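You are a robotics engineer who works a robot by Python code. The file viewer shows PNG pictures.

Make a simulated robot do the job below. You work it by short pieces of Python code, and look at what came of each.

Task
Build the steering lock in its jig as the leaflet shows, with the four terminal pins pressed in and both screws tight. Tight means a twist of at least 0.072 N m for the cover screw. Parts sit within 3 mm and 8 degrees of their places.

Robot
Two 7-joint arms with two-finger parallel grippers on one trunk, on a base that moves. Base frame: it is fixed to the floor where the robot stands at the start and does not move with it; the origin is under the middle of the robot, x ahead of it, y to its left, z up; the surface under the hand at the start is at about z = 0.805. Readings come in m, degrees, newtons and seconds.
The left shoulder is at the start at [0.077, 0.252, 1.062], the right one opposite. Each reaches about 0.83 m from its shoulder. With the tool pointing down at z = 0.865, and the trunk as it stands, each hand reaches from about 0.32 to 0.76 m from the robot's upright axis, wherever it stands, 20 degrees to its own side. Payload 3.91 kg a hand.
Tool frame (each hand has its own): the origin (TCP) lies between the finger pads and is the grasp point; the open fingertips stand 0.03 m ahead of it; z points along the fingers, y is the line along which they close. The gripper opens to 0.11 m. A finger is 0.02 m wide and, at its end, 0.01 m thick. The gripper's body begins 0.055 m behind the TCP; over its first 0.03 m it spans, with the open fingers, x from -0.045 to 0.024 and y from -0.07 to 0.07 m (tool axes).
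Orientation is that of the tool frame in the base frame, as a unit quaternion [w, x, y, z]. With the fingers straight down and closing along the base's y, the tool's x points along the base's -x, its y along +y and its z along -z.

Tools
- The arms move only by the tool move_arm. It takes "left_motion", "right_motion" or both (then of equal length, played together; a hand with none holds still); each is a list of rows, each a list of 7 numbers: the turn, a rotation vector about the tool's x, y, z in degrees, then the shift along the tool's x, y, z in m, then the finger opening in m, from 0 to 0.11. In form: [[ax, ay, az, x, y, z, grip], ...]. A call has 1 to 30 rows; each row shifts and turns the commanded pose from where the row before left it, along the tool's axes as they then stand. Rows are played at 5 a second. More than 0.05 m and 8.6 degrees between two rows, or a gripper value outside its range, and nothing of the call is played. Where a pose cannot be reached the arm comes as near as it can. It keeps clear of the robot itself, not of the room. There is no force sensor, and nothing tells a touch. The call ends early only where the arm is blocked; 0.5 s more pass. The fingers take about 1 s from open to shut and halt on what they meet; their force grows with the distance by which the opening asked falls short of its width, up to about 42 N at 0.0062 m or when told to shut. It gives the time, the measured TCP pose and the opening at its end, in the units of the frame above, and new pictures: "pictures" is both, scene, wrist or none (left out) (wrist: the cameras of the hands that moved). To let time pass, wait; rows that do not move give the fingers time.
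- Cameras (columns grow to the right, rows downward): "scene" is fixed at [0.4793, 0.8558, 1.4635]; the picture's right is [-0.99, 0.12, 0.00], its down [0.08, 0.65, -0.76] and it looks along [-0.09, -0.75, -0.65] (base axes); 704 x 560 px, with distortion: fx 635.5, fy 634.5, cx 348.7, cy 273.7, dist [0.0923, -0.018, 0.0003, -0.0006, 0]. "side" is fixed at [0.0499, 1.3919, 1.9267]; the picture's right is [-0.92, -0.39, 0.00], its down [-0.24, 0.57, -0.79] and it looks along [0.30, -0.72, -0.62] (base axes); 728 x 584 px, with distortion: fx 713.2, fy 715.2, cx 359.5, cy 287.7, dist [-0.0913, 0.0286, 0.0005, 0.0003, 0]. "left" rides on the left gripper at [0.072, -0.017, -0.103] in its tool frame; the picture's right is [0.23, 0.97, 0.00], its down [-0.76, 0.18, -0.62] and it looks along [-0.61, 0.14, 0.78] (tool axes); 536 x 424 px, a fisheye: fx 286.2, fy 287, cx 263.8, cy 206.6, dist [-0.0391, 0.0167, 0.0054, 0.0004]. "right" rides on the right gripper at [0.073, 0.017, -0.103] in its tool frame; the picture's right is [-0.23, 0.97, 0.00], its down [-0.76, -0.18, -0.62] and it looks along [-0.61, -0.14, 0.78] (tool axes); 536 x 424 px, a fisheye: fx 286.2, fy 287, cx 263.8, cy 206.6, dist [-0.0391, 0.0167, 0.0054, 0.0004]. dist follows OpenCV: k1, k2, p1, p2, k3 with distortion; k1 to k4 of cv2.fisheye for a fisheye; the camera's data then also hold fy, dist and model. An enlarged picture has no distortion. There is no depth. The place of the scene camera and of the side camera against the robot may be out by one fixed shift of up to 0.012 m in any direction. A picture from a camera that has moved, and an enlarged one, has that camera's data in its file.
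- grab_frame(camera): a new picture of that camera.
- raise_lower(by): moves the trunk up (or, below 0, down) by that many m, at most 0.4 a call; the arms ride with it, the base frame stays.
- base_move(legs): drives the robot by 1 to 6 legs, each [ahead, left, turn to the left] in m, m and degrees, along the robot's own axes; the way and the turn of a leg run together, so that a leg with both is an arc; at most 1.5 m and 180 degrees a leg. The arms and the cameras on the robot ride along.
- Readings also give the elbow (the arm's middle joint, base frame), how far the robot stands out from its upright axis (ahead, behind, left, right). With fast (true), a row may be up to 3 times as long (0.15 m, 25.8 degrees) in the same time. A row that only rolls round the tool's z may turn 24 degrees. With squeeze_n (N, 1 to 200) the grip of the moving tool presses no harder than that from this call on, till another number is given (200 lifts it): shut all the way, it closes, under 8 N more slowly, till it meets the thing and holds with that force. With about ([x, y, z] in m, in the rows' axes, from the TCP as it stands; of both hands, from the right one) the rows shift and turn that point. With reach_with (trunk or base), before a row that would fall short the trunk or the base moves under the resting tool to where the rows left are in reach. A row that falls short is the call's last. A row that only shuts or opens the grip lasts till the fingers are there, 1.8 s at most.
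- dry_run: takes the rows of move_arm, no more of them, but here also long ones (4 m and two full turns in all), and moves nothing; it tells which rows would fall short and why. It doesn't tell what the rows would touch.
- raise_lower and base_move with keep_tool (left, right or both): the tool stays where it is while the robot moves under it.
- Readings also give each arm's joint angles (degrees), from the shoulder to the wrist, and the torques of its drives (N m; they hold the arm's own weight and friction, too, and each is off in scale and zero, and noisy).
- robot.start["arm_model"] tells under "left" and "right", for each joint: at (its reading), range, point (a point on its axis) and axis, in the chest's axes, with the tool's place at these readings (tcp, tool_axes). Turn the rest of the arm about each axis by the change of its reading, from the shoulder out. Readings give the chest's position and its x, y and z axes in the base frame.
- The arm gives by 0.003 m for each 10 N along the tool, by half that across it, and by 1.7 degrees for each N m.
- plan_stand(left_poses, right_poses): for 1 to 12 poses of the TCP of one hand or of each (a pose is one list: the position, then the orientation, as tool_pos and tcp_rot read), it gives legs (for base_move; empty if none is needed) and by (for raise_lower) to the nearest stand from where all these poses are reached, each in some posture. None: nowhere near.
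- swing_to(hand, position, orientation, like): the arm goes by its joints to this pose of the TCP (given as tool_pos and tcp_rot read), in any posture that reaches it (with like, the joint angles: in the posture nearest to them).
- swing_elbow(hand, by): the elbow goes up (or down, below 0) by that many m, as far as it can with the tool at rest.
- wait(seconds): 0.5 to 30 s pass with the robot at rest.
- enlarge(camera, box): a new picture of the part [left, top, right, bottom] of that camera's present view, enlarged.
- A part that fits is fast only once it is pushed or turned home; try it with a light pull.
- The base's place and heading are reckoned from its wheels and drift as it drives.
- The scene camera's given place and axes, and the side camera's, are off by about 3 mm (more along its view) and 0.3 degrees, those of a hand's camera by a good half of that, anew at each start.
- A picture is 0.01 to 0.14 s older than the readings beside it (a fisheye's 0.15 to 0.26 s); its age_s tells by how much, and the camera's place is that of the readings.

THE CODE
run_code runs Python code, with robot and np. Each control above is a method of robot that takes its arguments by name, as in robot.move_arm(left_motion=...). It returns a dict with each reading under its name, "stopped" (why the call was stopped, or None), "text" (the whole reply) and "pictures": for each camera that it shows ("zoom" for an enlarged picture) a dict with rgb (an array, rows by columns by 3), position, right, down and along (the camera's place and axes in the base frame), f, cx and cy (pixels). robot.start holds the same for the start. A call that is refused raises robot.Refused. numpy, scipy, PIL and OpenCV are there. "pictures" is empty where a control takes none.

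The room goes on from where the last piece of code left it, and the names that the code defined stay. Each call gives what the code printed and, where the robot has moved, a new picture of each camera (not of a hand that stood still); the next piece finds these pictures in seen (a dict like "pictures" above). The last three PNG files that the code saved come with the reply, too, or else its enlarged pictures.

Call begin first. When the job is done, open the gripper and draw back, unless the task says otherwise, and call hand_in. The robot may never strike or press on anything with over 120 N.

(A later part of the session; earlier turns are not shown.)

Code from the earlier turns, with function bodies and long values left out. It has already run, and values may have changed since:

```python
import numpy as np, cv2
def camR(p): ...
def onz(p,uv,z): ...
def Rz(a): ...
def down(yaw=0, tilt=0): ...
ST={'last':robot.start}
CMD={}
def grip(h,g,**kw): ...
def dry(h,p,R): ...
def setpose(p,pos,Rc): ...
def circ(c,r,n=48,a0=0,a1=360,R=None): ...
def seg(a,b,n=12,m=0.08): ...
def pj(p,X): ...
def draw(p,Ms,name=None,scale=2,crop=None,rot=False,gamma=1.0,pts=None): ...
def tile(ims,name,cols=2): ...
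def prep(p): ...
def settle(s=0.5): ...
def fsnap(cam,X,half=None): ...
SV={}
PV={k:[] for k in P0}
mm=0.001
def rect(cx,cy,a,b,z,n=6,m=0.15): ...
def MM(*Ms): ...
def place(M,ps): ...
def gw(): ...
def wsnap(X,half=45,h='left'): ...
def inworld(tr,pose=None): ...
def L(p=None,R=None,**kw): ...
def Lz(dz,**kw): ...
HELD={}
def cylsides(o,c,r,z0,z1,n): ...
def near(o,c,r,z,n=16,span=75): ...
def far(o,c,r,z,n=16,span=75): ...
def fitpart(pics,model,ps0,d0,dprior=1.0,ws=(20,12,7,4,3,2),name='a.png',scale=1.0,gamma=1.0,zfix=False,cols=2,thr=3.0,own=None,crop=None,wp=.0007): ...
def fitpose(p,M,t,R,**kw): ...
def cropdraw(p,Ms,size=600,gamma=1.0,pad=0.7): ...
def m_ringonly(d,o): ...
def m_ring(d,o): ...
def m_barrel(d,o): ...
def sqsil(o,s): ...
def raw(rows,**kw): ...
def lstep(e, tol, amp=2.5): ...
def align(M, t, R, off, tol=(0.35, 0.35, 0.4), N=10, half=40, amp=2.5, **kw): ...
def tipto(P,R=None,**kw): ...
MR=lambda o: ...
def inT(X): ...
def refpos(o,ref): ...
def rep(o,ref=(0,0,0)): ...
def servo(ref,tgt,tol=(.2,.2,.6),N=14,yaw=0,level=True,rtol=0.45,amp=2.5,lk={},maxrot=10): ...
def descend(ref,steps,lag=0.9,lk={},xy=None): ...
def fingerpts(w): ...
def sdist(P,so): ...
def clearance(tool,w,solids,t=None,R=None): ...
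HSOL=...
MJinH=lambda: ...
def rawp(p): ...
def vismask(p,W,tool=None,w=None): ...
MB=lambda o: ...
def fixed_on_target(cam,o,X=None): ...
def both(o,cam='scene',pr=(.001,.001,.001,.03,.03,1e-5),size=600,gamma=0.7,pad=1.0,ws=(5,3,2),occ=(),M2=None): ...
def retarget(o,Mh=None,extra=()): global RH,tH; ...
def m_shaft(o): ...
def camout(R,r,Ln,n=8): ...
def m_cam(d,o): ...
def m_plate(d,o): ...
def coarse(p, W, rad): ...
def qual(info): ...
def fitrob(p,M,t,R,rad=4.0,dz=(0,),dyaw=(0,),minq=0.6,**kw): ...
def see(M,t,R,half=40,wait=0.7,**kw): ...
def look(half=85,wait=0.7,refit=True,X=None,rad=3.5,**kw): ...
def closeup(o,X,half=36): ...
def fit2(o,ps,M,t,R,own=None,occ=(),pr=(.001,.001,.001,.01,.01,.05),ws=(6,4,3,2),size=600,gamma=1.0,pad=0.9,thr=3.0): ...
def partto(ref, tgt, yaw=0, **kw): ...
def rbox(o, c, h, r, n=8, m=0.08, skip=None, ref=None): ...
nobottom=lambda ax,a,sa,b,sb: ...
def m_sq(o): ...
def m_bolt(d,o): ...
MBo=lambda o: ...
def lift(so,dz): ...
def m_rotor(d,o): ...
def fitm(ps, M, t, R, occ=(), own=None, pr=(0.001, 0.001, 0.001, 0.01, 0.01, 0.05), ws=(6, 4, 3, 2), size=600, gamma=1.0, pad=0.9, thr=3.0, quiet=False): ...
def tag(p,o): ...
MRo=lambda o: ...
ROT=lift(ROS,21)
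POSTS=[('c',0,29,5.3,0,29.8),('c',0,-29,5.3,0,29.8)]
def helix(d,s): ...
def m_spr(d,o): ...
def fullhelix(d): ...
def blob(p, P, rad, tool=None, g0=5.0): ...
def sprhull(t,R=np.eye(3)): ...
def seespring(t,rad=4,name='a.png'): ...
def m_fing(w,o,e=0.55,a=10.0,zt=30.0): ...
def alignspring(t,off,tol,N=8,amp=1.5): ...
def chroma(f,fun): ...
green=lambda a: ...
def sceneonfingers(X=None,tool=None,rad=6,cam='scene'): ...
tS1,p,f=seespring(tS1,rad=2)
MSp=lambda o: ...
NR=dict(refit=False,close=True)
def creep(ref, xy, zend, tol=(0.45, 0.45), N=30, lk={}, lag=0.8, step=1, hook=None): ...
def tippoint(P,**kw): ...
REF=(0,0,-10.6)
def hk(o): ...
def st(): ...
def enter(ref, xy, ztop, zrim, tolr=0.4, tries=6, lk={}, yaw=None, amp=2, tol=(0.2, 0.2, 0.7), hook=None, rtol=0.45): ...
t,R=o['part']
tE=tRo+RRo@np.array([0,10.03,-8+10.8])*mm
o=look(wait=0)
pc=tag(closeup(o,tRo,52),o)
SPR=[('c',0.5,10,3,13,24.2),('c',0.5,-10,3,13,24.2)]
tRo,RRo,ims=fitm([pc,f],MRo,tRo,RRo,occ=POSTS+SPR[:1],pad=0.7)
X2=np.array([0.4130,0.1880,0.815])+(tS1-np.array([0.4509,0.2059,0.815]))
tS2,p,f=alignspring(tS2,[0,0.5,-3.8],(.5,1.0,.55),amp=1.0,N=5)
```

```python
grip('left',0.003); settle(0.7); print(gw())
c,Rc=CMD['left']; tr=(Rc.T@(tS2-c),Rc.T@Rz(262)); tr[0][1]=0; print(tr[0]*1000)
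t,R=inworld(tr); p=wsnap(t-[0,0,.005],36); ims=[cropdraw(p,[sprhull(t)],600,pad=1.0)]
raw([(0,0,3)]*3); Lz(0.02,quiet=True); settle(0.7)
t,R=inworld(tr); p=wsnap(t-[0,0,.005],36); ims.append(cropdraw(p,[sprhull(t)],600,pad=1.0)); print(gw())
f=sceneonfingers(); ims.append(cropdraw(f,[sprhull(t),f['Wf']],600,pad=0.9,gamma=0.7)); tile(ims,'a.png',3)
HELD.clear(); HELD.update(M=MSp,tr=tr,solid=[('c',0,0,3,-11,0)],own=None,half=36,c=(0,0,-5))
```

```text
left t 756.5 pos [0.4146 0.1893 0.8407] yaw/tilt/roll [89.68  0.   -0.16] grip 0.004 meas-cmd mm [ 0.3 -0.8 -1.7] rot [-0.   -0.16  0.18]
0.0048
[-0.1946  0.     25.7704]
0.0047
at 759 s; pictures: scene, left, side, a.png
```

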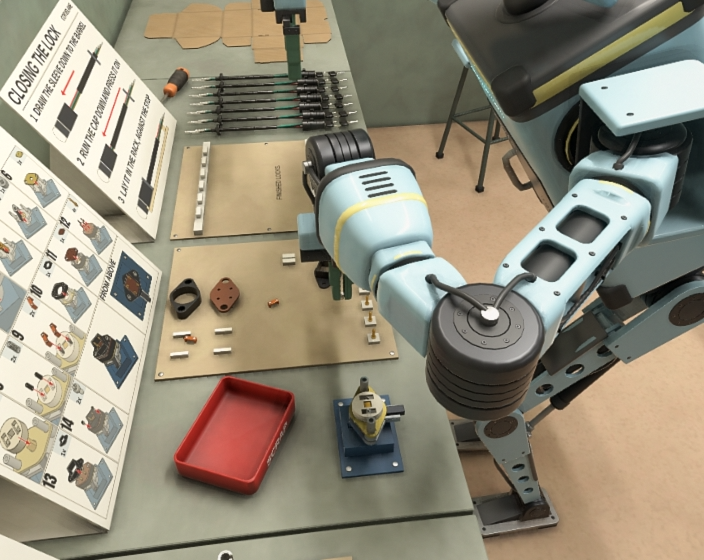

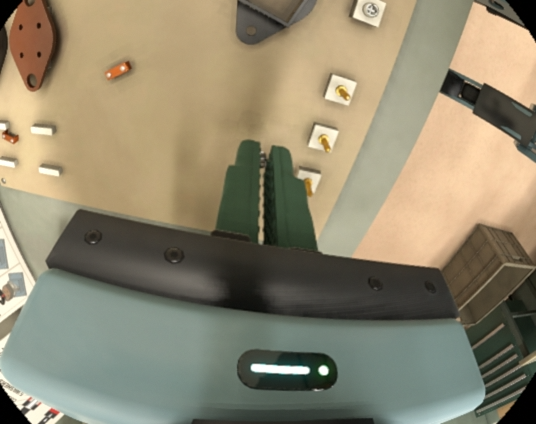

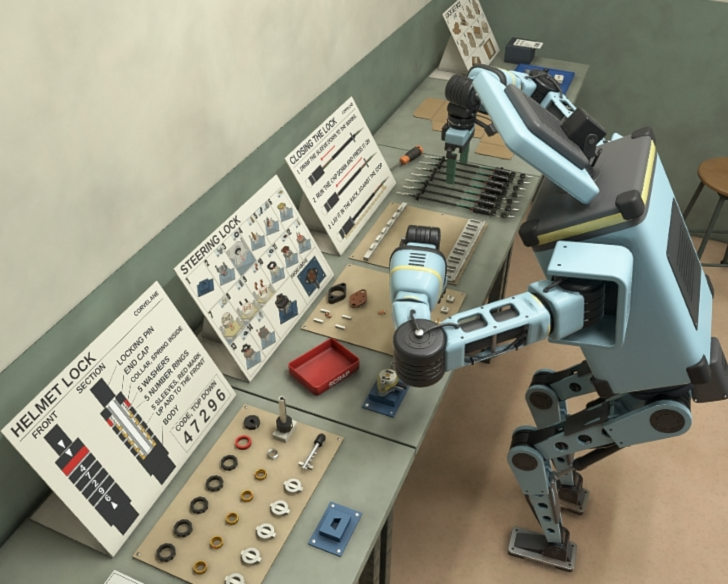

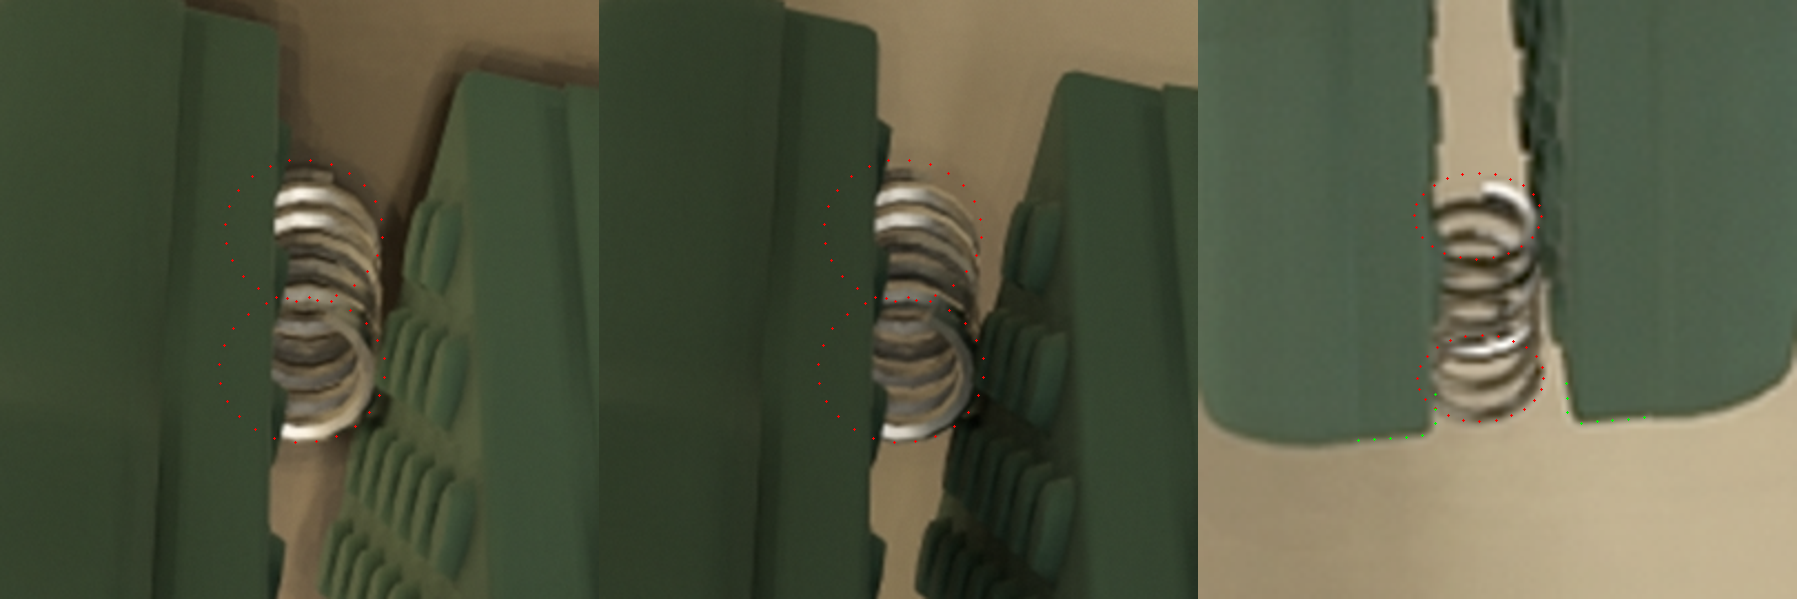

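```python
L([CMD['left'][0][0],CMD['left'][0][1],0.935],quiet=True)
L([0.407,0.391,0.935],quiet=True)
o=look(**NR); rep(o)
tippoint([0,-10,44],step=0.015,quiet=True)
o=look(**NR); rep(o,REF)
HOLE=inT(tRo+RRo@np.array([0,-10.03,-4])*mm)[:2]; print(HOLE)
partto(REF,[*HOLE,30],262,quiet=True,step=0.005) if False else tippoint([*HOLE,35],step=0.005,quiet=True)
o=look(**NR); rep(o,REF); print(clearance(o['tool'],gw(),HSOL+ROT))
film=[]
o,ok=enter(REF,HOLE,23.0,17.3,lk=NR,hook=hk); print(ok)
t,R=o['part']; f,Wt=fixed_on_target('scene',o)
tile([cropdraw(o['pht'],[sprhull(t)],700,pad=1.6),cropdraw(f,[sprhull(t)],700,pad=1.6,gamma=0.7)],'a.png'); print(clearance(o['tool'],gw(),HSOL+ROT))
```

```text
ref [ 0.61 -8.67 69.8 ] ypr [-97.43  -0.14   0.06] | in tool [-0.19  0.   25.77] | tip [ 0.61 -8.87 65.57] ('', 'inl 128/136 med 0.19 px')
ref [ 0.87 -9.27 37.53] ypr [-97.4   -0.14   0.02] | in tool [-0.19  0.   25.77] | tip [ 0.87 -9.45 43.9 ] ('', 'inl 124/132 med 0.20 px')
[ 0.004  -9.9758]
ref [ 0.24 -9.18 27.98] ypr [-97.41  -0.17   0.06] | in tool [-0.19  0.   25.77] | tip [ 0.24 -9.35 34.35] ('', 'inl 120/131 med 0.23 px')
[23.8, 6.5, 33.9, 26.5, 31.9, 31.6, 34.3, 13.6]
0 err [0.25 0.73 5.2 ] rot [-0.16 -0.03 -0.  ] ('', 'inl 123/131 med 0.22 px')
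1 err [-0.68  0.35 -0.1 ] rot [-0.2  -0.03 -0.  ] ('', 'inl 119/129 med 0.28 px')
2 err [ 0.18  0.07 -0.  ] rot [-0.18 -0.03 -0.  ] ('', 'inl 120/131 med 0.28 px')
at rim [-0.45 -9.96 18.27] err [-0.45  0.01]
0 err [ 0.34 -0.05 -0.12] rot [-0.17 -0.02 -0.  ] ('', 'inl 122/130 med 0.28 px')
1 err [-0.39  0.05 -0.16] rot [-0.19 -0.02 -0.  ] ('', 'inl 121/130 med 0.27 px')
2 err [-0.38  0.14 -0.24] rot [-0.2  -0.02 -0.  ] ('', 'inl 120/130 med 0.27 px')
3 err [ 0.1  -0.81 -0.24] rot [-0.18 -0.03 -0.  ] ('', 'inl 122/131 med 0.28 px')
4 err [ 0.1  -0.32 -0.17] rot [-0.18 -0.01 -0.  ] ('', 'inl 125/132 med 0.29 px')
5 err [-0.89  0.31 -0.33] rot [-0.19 -0.03 -0.  ] ('', 'inl 120/129 med 0.29 px')
6 err [ 0.46  0.55 -0.45] rot [-0.18 -0.04 -0.  ] ('', 'inl 120/131 med 0.26 px')
7 err [ 0.22  0.24 -0.41] rot [-0.17 -0.03 -0.  ] ('', 'inl 121/131 med 0.27 px')
8 err [ 0.06 -0.75 -0.38] rot [-0.18 -0.02 -0.  ] ('', 'inl 122/131 med 0.26 px')
9 err [ 0.23 -0.11 -0.3 ] rot [-0.17 -0.02 -0.  ] ('', 'inl 121/131 med 0.30 px')
10 err [ 0.73 -0.23  0.69] rot [-0.17 -0.03 -0.  ] ('', 'inl 119/130 med 0.27 px')
11 err [0.23 0.68 0.68] rot [-0.18 -0.02 -0.  ] ('', 'inl 119/131 med 0.30 px')
12 err [ 0.25  0.2  -0.33] rot [-0.19 -0.04 -0.  ] ('', 'inl 118/131 med 0.29 px')
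13 err [ 0.04  0.03 -0.02] rot [-0.18 -0.02 -0.  ] ('', 'inl 124/132 med 0.27 px')
at rim [ -0.   -11.05  17.5 ] err [-0.01 -1.07]
0 err [-0.42 -0.49 -0.13] rot [-0.18 -0.05 -0.  ] ('', 'inl 118/130 med 0.30 px')
1 err [-0.05  0.21 -1.33] rot [-0.19 -0.02 -0.  ] ('', 'inl 121/132 med 0.28 px')
2 err [-0.25 -0.15  0.39] rot [-0.19 -0.02 -0.  ] ('', 'inl 121/131 med 0.29 px')
3 err [-0.24 -0.04  0.85] rot [-0.19 -0.02 -0.  ] ('', 'inl 121/131 med 0.27 px')
4 err [-0.79 -0.06 -0.19] rot [-0.19 -0.04 -0.  ] ('', 'inl 121/129 med 0.28 px')
5 err [ 0.24 -0.17  0.9 ] rot [-0.18 -0.03 -0.  ] ('', 'inl 121/131 med 0.28 px')
6 err [-0.06 -0.34 -1.12] rot [-0.18 -0.02 -0.  ] ('', 'inl 120/130 med 0.29 px')
7 err [ 0.38 -0.37 -0.64] rot [-0.18 -0.03 -0.  ] ('', 'inl 118/130 med 0.28 px')
8 err [-0.11  0.34 -0.64] rot [-0.17 -0.02 -0.  ] ('', 'inl 118/131 med 0.26 px')
9 err [-0.13  0.33 -0.64] rot [-0.17 -0.02 -0.  ] ('', 'inl 122/132 med 0.27 px')
10 err [-0.08  0.27 -0.68] rot [-0.18 -0.02 -0.  ] ('', 'inl 122/132 med 0.30 px')
11 err [-0.22 -0.36 -0.72] rot [-0.18 -0.03 -0.  ] ('', 'inl 122/131 med 0.30 px')
12 err [-0.22  0.3   0.84] rot [-0.19 -0.03 -0.  ] ('', 'inl 120/131 med 0.29 px')
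13 err [ 0.44 -0.05 -0.11] rot [-0.17 -0.03 -0.  ] ('', 'inl 121/130 med 0.29 px')
at rim [  0.47 -10.09  17.86] err [ 0.46 -0.11]
0 err [0.26 0.17 0.18] rot [-0.19 -0.03 -0.  ] ('', 'inl 122/131 med 0.27 px')
1 err [ 0.28 -0.31 -0.74] rot [-0.17 -0.02 -0.  ] ('', 'inl 120/130 med 0.31 px')
2 err [ 0.2  -0.27  0.23] rot [-0.17 -0.02 -0.  ] ('', 'inl 122/131 med 0.28 px')
3 err [-0.29  0.35  0.72] rot [-0.19 -0.03 -0.  ] ('', 'inl 121/131 med 0.28 px')
4 err [-0.3   0.39 -0.23] rot [-0.2  -0.02 -0.  ] ('', 'inl 121/130 med 0.30 px')
5 err [ 0.74  0.43 -0.23] rot [-0.17 -0.02 -0.  ] ('', 'inl 118/129 med 0.27 px')
6 err [ 0.23 -1.12 -1.26] rot [-0.19 -0.04 -0.  ] ('', 'inl 120/130 med 0.28 px')
7 err [-0.18  1.22  0.66] rot [-0.18 -0.03 -0.  ] ('', 'inl 119/132 med 0.31 px')
8 err [-0.42 -0.76  0.64] rot [-0.2  -0.05 -0.  ] ('', 'inl 119/130 med 0.29 px')
9 err [ 0.21 -0.12  0.71] rot [-0.18 -0.04 -0.  ] ('', 'inl 121/131 med 0.28 px')
10 err [-0.42 -0.18 -0.3 ] rot [-0.19 -0.03 -0.  ] ('', 'inl 121/130 med 0.27 px')
11 err [-0.35  0.64 -1.29] rot [-0.19 -0.02 -0.  ] ('', 'inl 121/130 med 0.30 px')
12 err [ 0.11 -0.18  0.42] rot [-0.19 -0.02 -0.  ] ('', 'inl 122/131 med 0.28 px')
at rim [  0.2  -10.25  18.73] err [ 0.19 -0.28]
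True
scene trim [-0.12 -0.41 -0.67] inl 114/168 med 0.38 px
[24.5, 3.8, 28.3, 17.2, 23.2, 22.4, 25.1, 4.4]
at 837 s; pictures: scene, left, side, a.png
```

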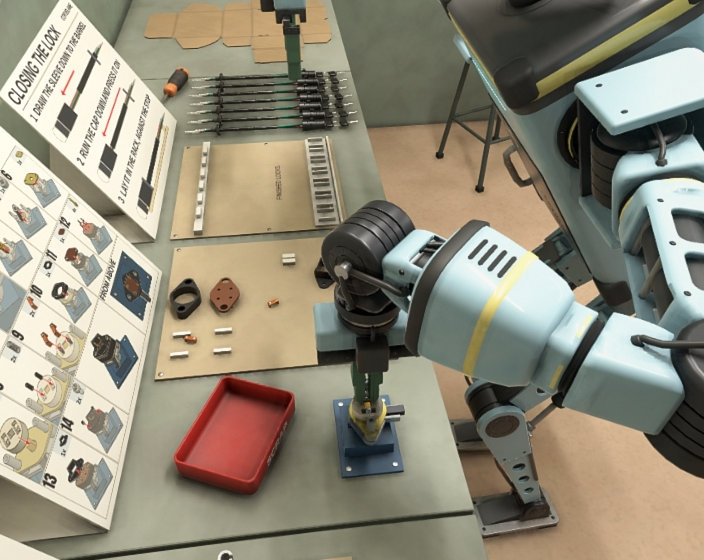

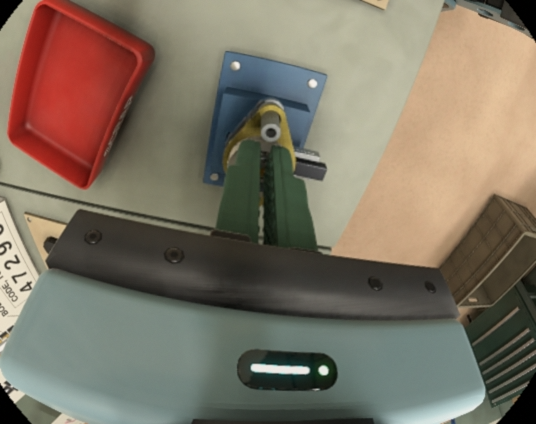

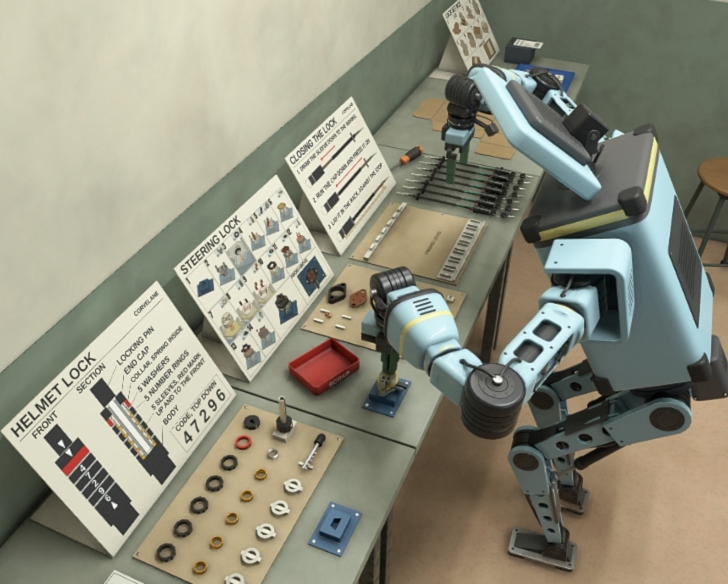

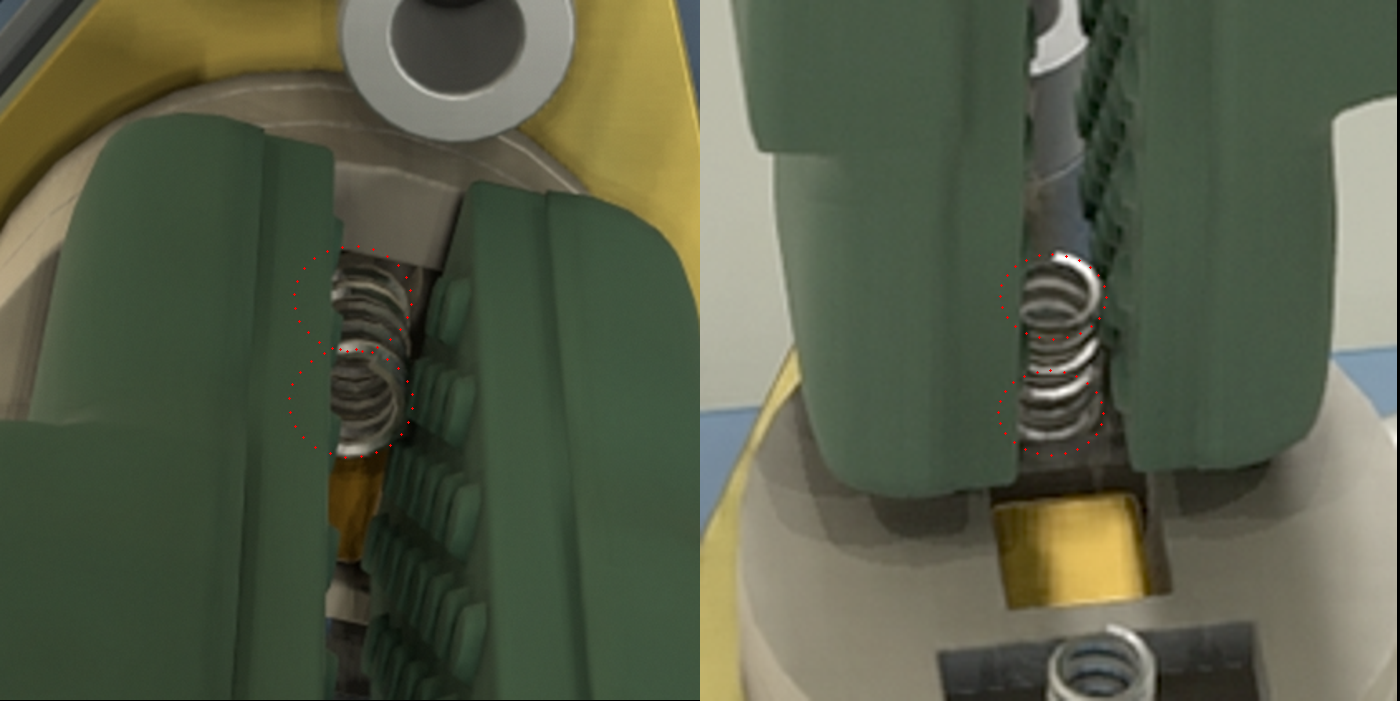

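```python
film=[]; hk(o)
raw([(0,0,-1)]*2); o=look(**NR); hk(o); rep(o,REF)
if refpos(o,REF)[2]>16.2: raw([(0,0,-1)]); o=look(**NR); hk(o); rep(o,REF)
t,R=o['part']; f,Wt=fixed_on_target('scene',o)
tile([cropdraw(o['pht'],[sprhull(t)],600,pad=1.6),cropdraw(f,[sprhull(t)],600,pad=1.6,gamma=0.7)]+film,'a.png',3); print(clearance(o['tool'],gw(),HSOL+ROT))
```

```text
ref [  0.31 -10.34  17.37] ypr [-97.41  -0.16   0.05] | in tool [-0.19  0.   25.77] | tip [  0.31 -10.51  23.74] ('', 'inl 113/131 med 0.31 px')
ref [  0.39 -10.41  15.82] ypr [-97.41  -0.17   0.05] | in tool [-0.19  0.   25.77] | tip [  0.38 -10.58  22.19] ('', 'inl 112/130 med 0.28 px')
scene trim [-0.13 -0.41 -0.67] inl 116/168 med 0.38 px
[24.6, 3.6, 26.7, 14.3, 20.5, 19.6, 22.2, 1.5]
at 839 s; pictures: scene, left, side, a.png
```

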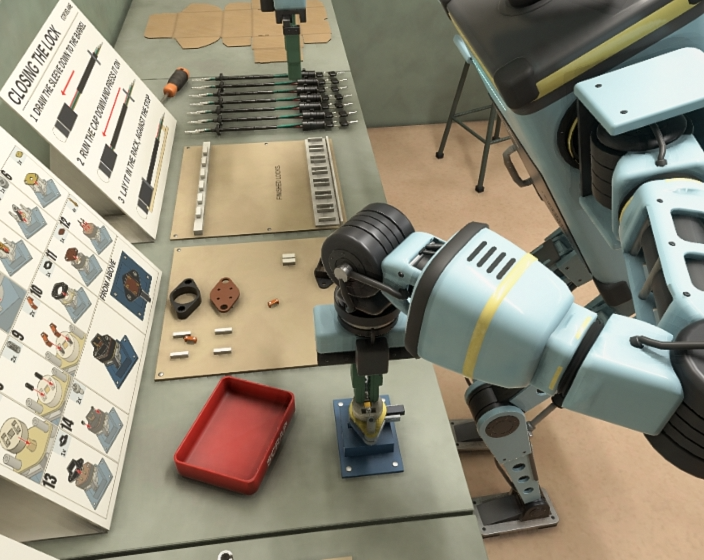

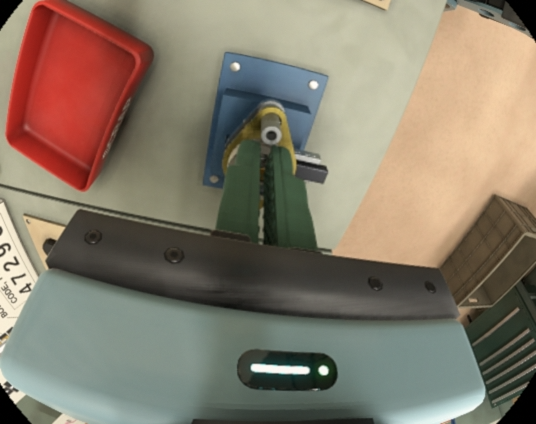

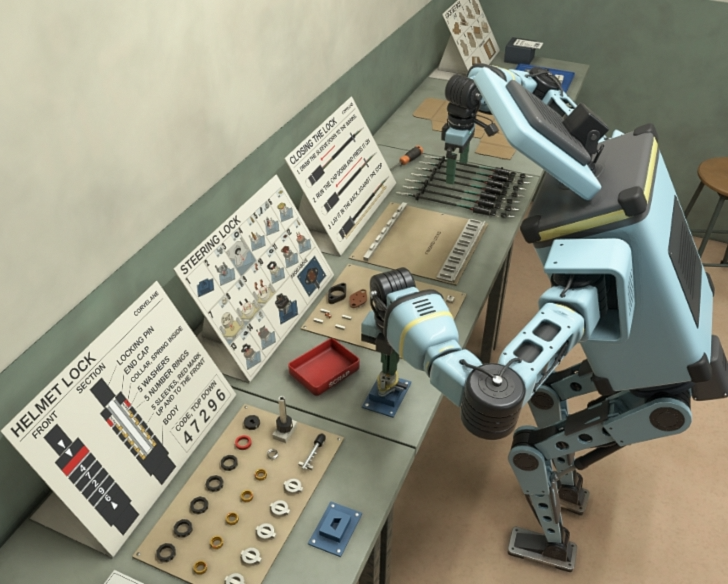

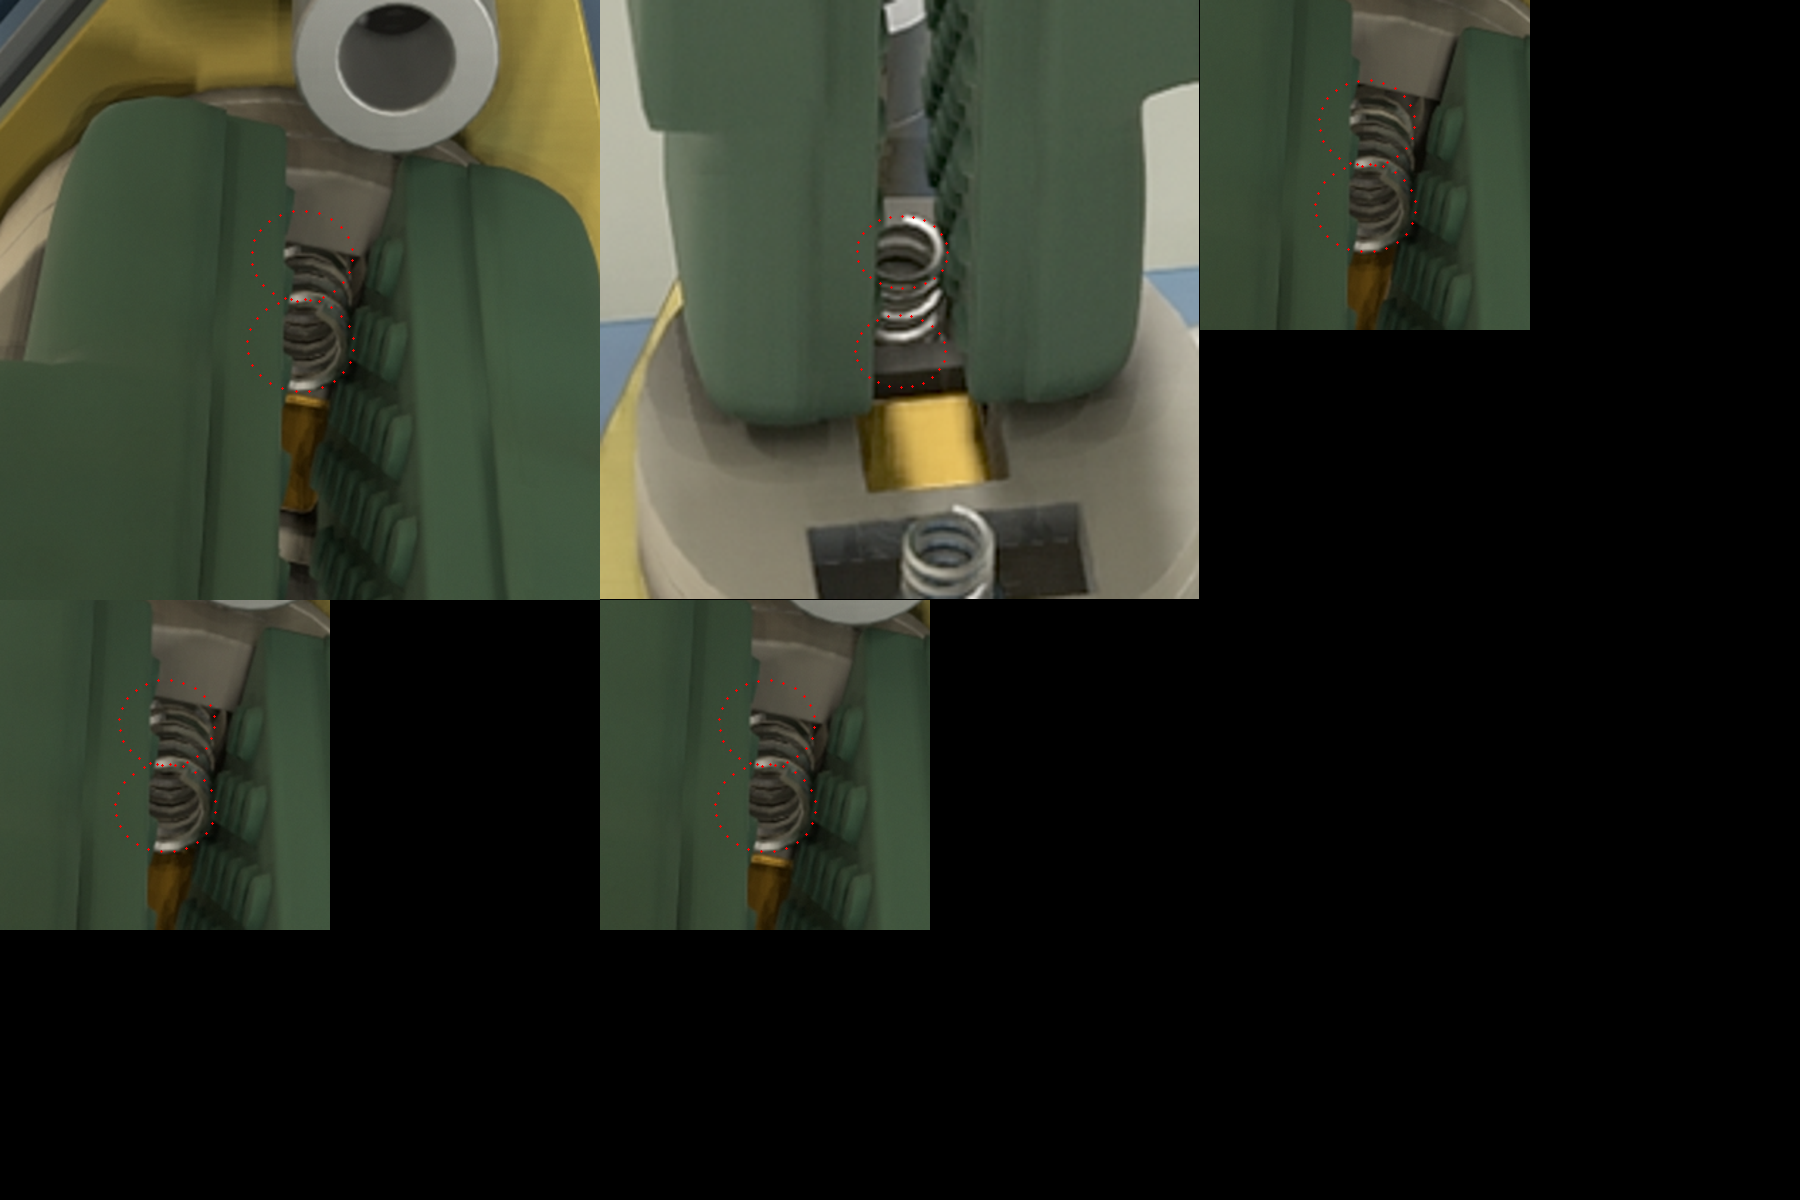

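```python
raw([(0,0,-0.7)]); o=look(**NR); rep(o,REF)
grip('left',0.010); settle(0.5); HELD.clear()
raw([(0,0,3)]*3); Lz(0.014,quiet=True); tippoint([0.5,0,46],quiet=True,g=0.04); grip('left',0.04)
o=look(); retarget(o); o=look(wait=0)
pc=tag(closeup(o,tRo,52),o); f,Wt=fixed_on_target('scene',o); tag(f,o)
tRo,RRo,ims=fitm([pc,f],MRo,tRo,RRo,occ=POSTS+SPR,pad=0.7)
H2=[sprhull(tRo+RRo@np.array([0,s*10.03,-8+10.6])*mm)[:24] for s in(-1,1)]
tile([cropdraw(q,H2,800,pad=0.9) for q in(pc,f)],'a.png')
```

```text
ref [  0.43 -10.48  15.47] ypr [-97.4   -0.16   0.04] | in tool [-0.19  0.   25.77] | tip [  0.43 -10.66  21.84] ('', 'inl 110/131 med 0.29 px')
left t 840.8 pos [0.4068 0.3894 0.8895] yaw/tilt/roll [89.84  0.08 -0.08] grip 0.0094 meas-cmd mm [-0.3  0.3 -1.7] rot [ 0.08 -0.08  0.34]
left t 844.0 pos [0.4085 0.3987 0.914 ] yaw/tilt/roll [89.68  0.08 -0.08] grip 0.0403 meas-cmd mm [ 1.3 -0.9 -1.4] rot [ 0.08 -0.08  0.18]
housing in jig [-0.4   0.16 16.9 ] [-0.07 -0.09  0.27] inl 103/107 med 0.25 px inl 62/73 med 0.19 px
scene trim [-0.2  -1.04 -1.75] inl 152/208 med 0.40 px
fitm at [ 0.02  0.3  21.24] ypr [ 0.32 -0.29 -0.04] inl 221/227 med 0.19 px [116, 111]
at 845 s; pictures: scene, left, side, a.png
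```

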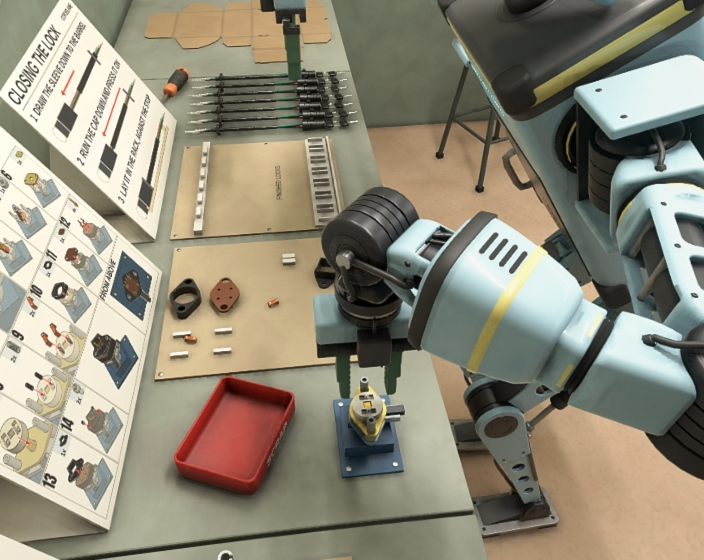

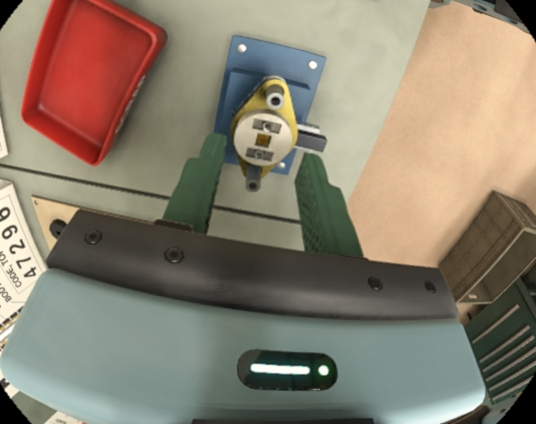

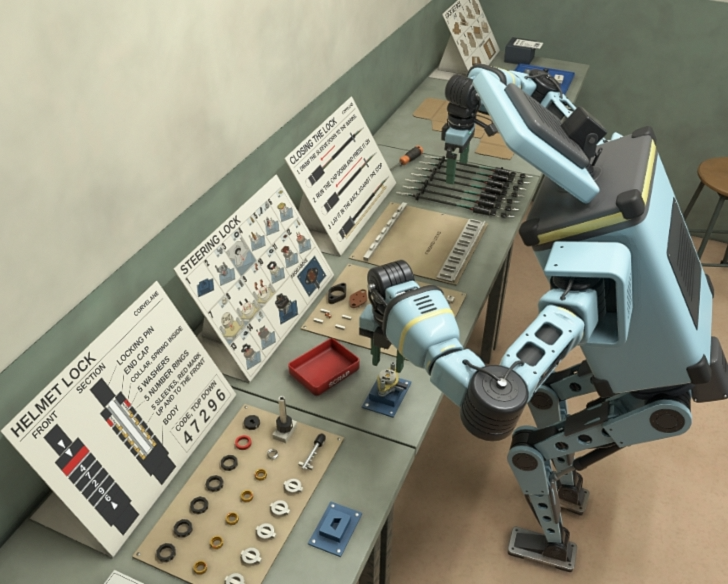

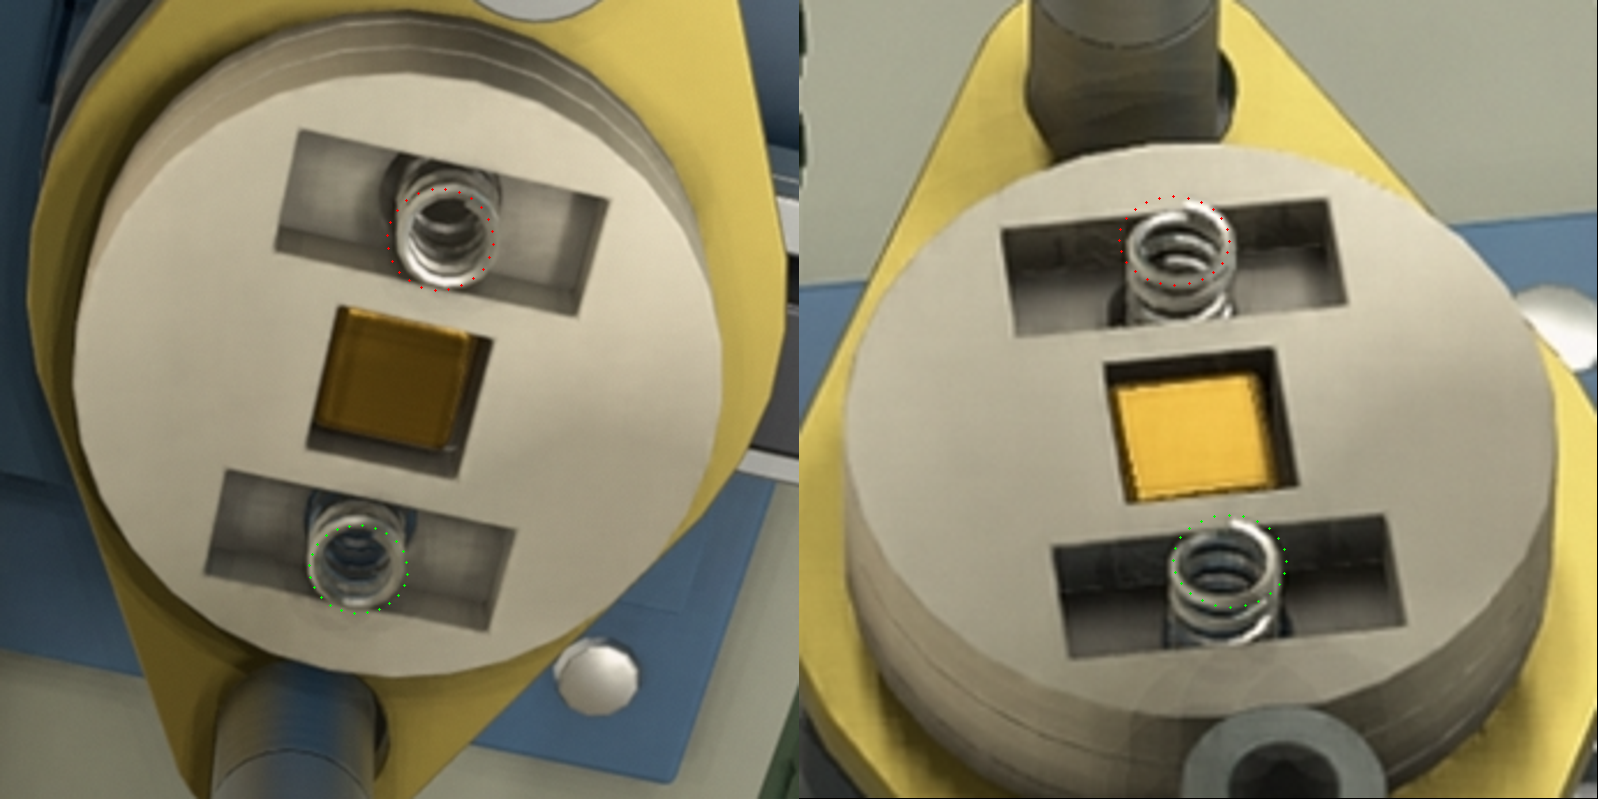

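```python
def m_br(d,o):
    a,b,H,tl,td,dx,dr,dh=d; sy=np.sign(o[1]); sx=np.sign(o[0])
    M=[rect(0,0,a,b,0,7,.12)]
    if abs(o[1])>0.25*abs(o[0]):
        y=sy*b; M+=[seg((-a+tl,y,-td),(a-tl,y,-td),6)]
        for s in(-1,1): M+=[seg((s*a,y,-0.5),(s*a,y,-H),4,.15),seg((s*(a-tl),y,-H),(s*a,y,-H),2,.3)]
        M+=[seg((-sx*(a-tl),y,-td),(-sx*(a-tl),y,-H),3,.2)] if False else []
    if abs(o[0])>0.25*abs(o[1])+a:
        M+=[seg((sx*a,-b,-H),(sx*a,b,-H),4,.15),seg((sx*a,-sy*b,-0.5),(sx*a,-sy*b,-H),4,.15)]
    for s in(-1,1): M.append(near(o,(s*dx,0),dr,dh,8,100))
    return MM(*M)
dBr0=np.array([8,3,7,2,2,5.5,1.6,0.1])
X=np.array([0.5116,0.1600,0.8125]); yw=26
ps=[]
for q in PV['bridge1']+[SV['B']['scene']]:
    prep(q); W=place(m_br(dBr0,Rz(yw).T@(q['position']-X)*1000),[*X,yw]); d,_=coarse(q,W,21)
    Xq=onz(q,pj(q,np.array([X]))[0]+d,X[2]); print(((Xq-X)*1000).round(2)); ps.append(setpose(q,q['position']-(Xq-X),camR(q)))
pB1,dBr,qs=fitpart(ps,m_br,[*X,yw],dBr0,dprior=1.0,ws=(6,4,4,3,2),name='a.png',crop=620,cols=3,wp=.001)
```

```text
[ 0.36 -0.44  0.  ]
[0.16 0.02 0.  ]
[ 0.36 -0.05  0.  ]
inl 145/202 med 0.31 px pose [511.34 160.24 813.  ] 26.82 dims [7.85 2.82 7.4  1.94 1.25 5.34 1.39 0.25]
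 cam shifts [[-0.08, -0.29, 0.04, 0.04], [0.1, 0.26, -0.07, -0.05], [-0.05, 0.11, 0.1, 0.02]]
at 845 s; pictures: a.png
```

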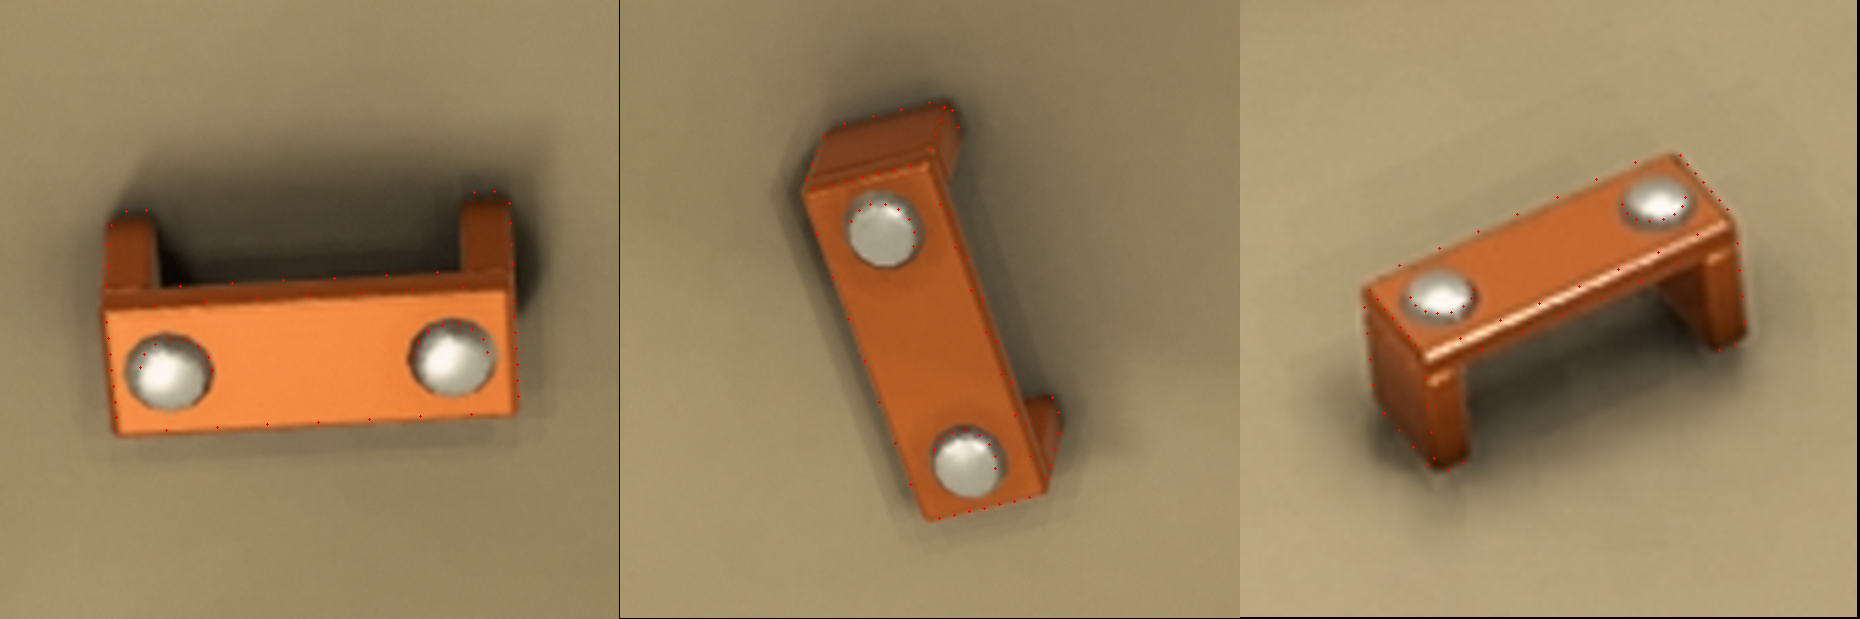

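```python
red=lambda a:250*(a[...,0]-a[...,1])/(a[...,0]+a[...,1]+12)
def m_br(d,o):
    # colour outline: the deck's box, the legs, the two dots
    a,b,H,tl,td,dx,dr,dh=d; ref=dBr0
    deck=rbox(o,(0,0,-td/2),(a,b,td/2),0.3,7,.1,ref=(ref[0],ref[1],0.5))
    sd=(abs(deck[:,5])<0.5)&~((deck[:,2]<-td/2)&((abs(deck[:,3])<0.5)))
    Ms=[deck[sd]]
    Ms[0]=Ms[0][~((Ms[0][:,2]<-td/2)&(np.arange(len(Ms[0]))%7%6==0))]
    for s in(-1,1):
        Ms.append(rbox(o,(s*(a-tl/2),0,-(H+td)/2),(tl/2,b,(H-td)/2),0.3,3,.18,skip=lambda ax,a_,sa,b_,sb:(b_==2 and sb>0),ref=(0.8,2.7,2.7)))
    for s in(-1,1): Ms.append(circ((s*dx,0,dh),dr,10))
    return MM(*Ms)
BRS=[('b',(-7.7,-2.6,-1.2),(7.7,2.6,-0.3)),('b',(-7.7,-2.6,-7.1),(-6.3,2.6,-0.3)),('b',(6.3,-2.6,-7.1),(7.7,2.6,-0.3))]
dBr0=np.array([8,3,7.5,2,1.5,5.5,1.65,0.1])
ps=[chroma(q,red) for q in qs]
pB1,dBr,qs2=fitpart(ps,m_br,pB1,dBr0,dprior=0.5,ws=(4,4,4,3,2),name='a.png',crop=620,cols=3,wp=.001,own=BRS,thr=4)
r=dry('left',[0.5113,0.1602,0.935],down(116.8)); print(ST['last']['left_joint angles']); print(robot.start['arm_model']['left'].keys() if hasattr(robot.start['arm_model']['left'],'keys') else '')
print([j['range'] for j in robot.start['arm_model']['left']['joints']] if 'joints' in robot.start['arm_model']['left'] else '')
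```

```text
inl 164/177 med 0.23 px pose [510.91 160.7  814.37] 26.71 dims [7.9  2.94 7.18 1.85 1.74 5.53 1.61 0.09]
 cam shifts [[-0.0, -0.25, -0.4, -0.02], [0.11, 0.33, 0.22, 0.02], [-0.42, -0.33, 0.72, 0.01]]
every row is in reach
[107.9, 80.5, -66.8, 121.9, 92.7, -99.0, 130.8]
dict_keys(['at', 'range', 'point', 'axis', 'slides', 'tcp', 'tool_axes'])
at 845 s; pictures: scene, side, a.png
```

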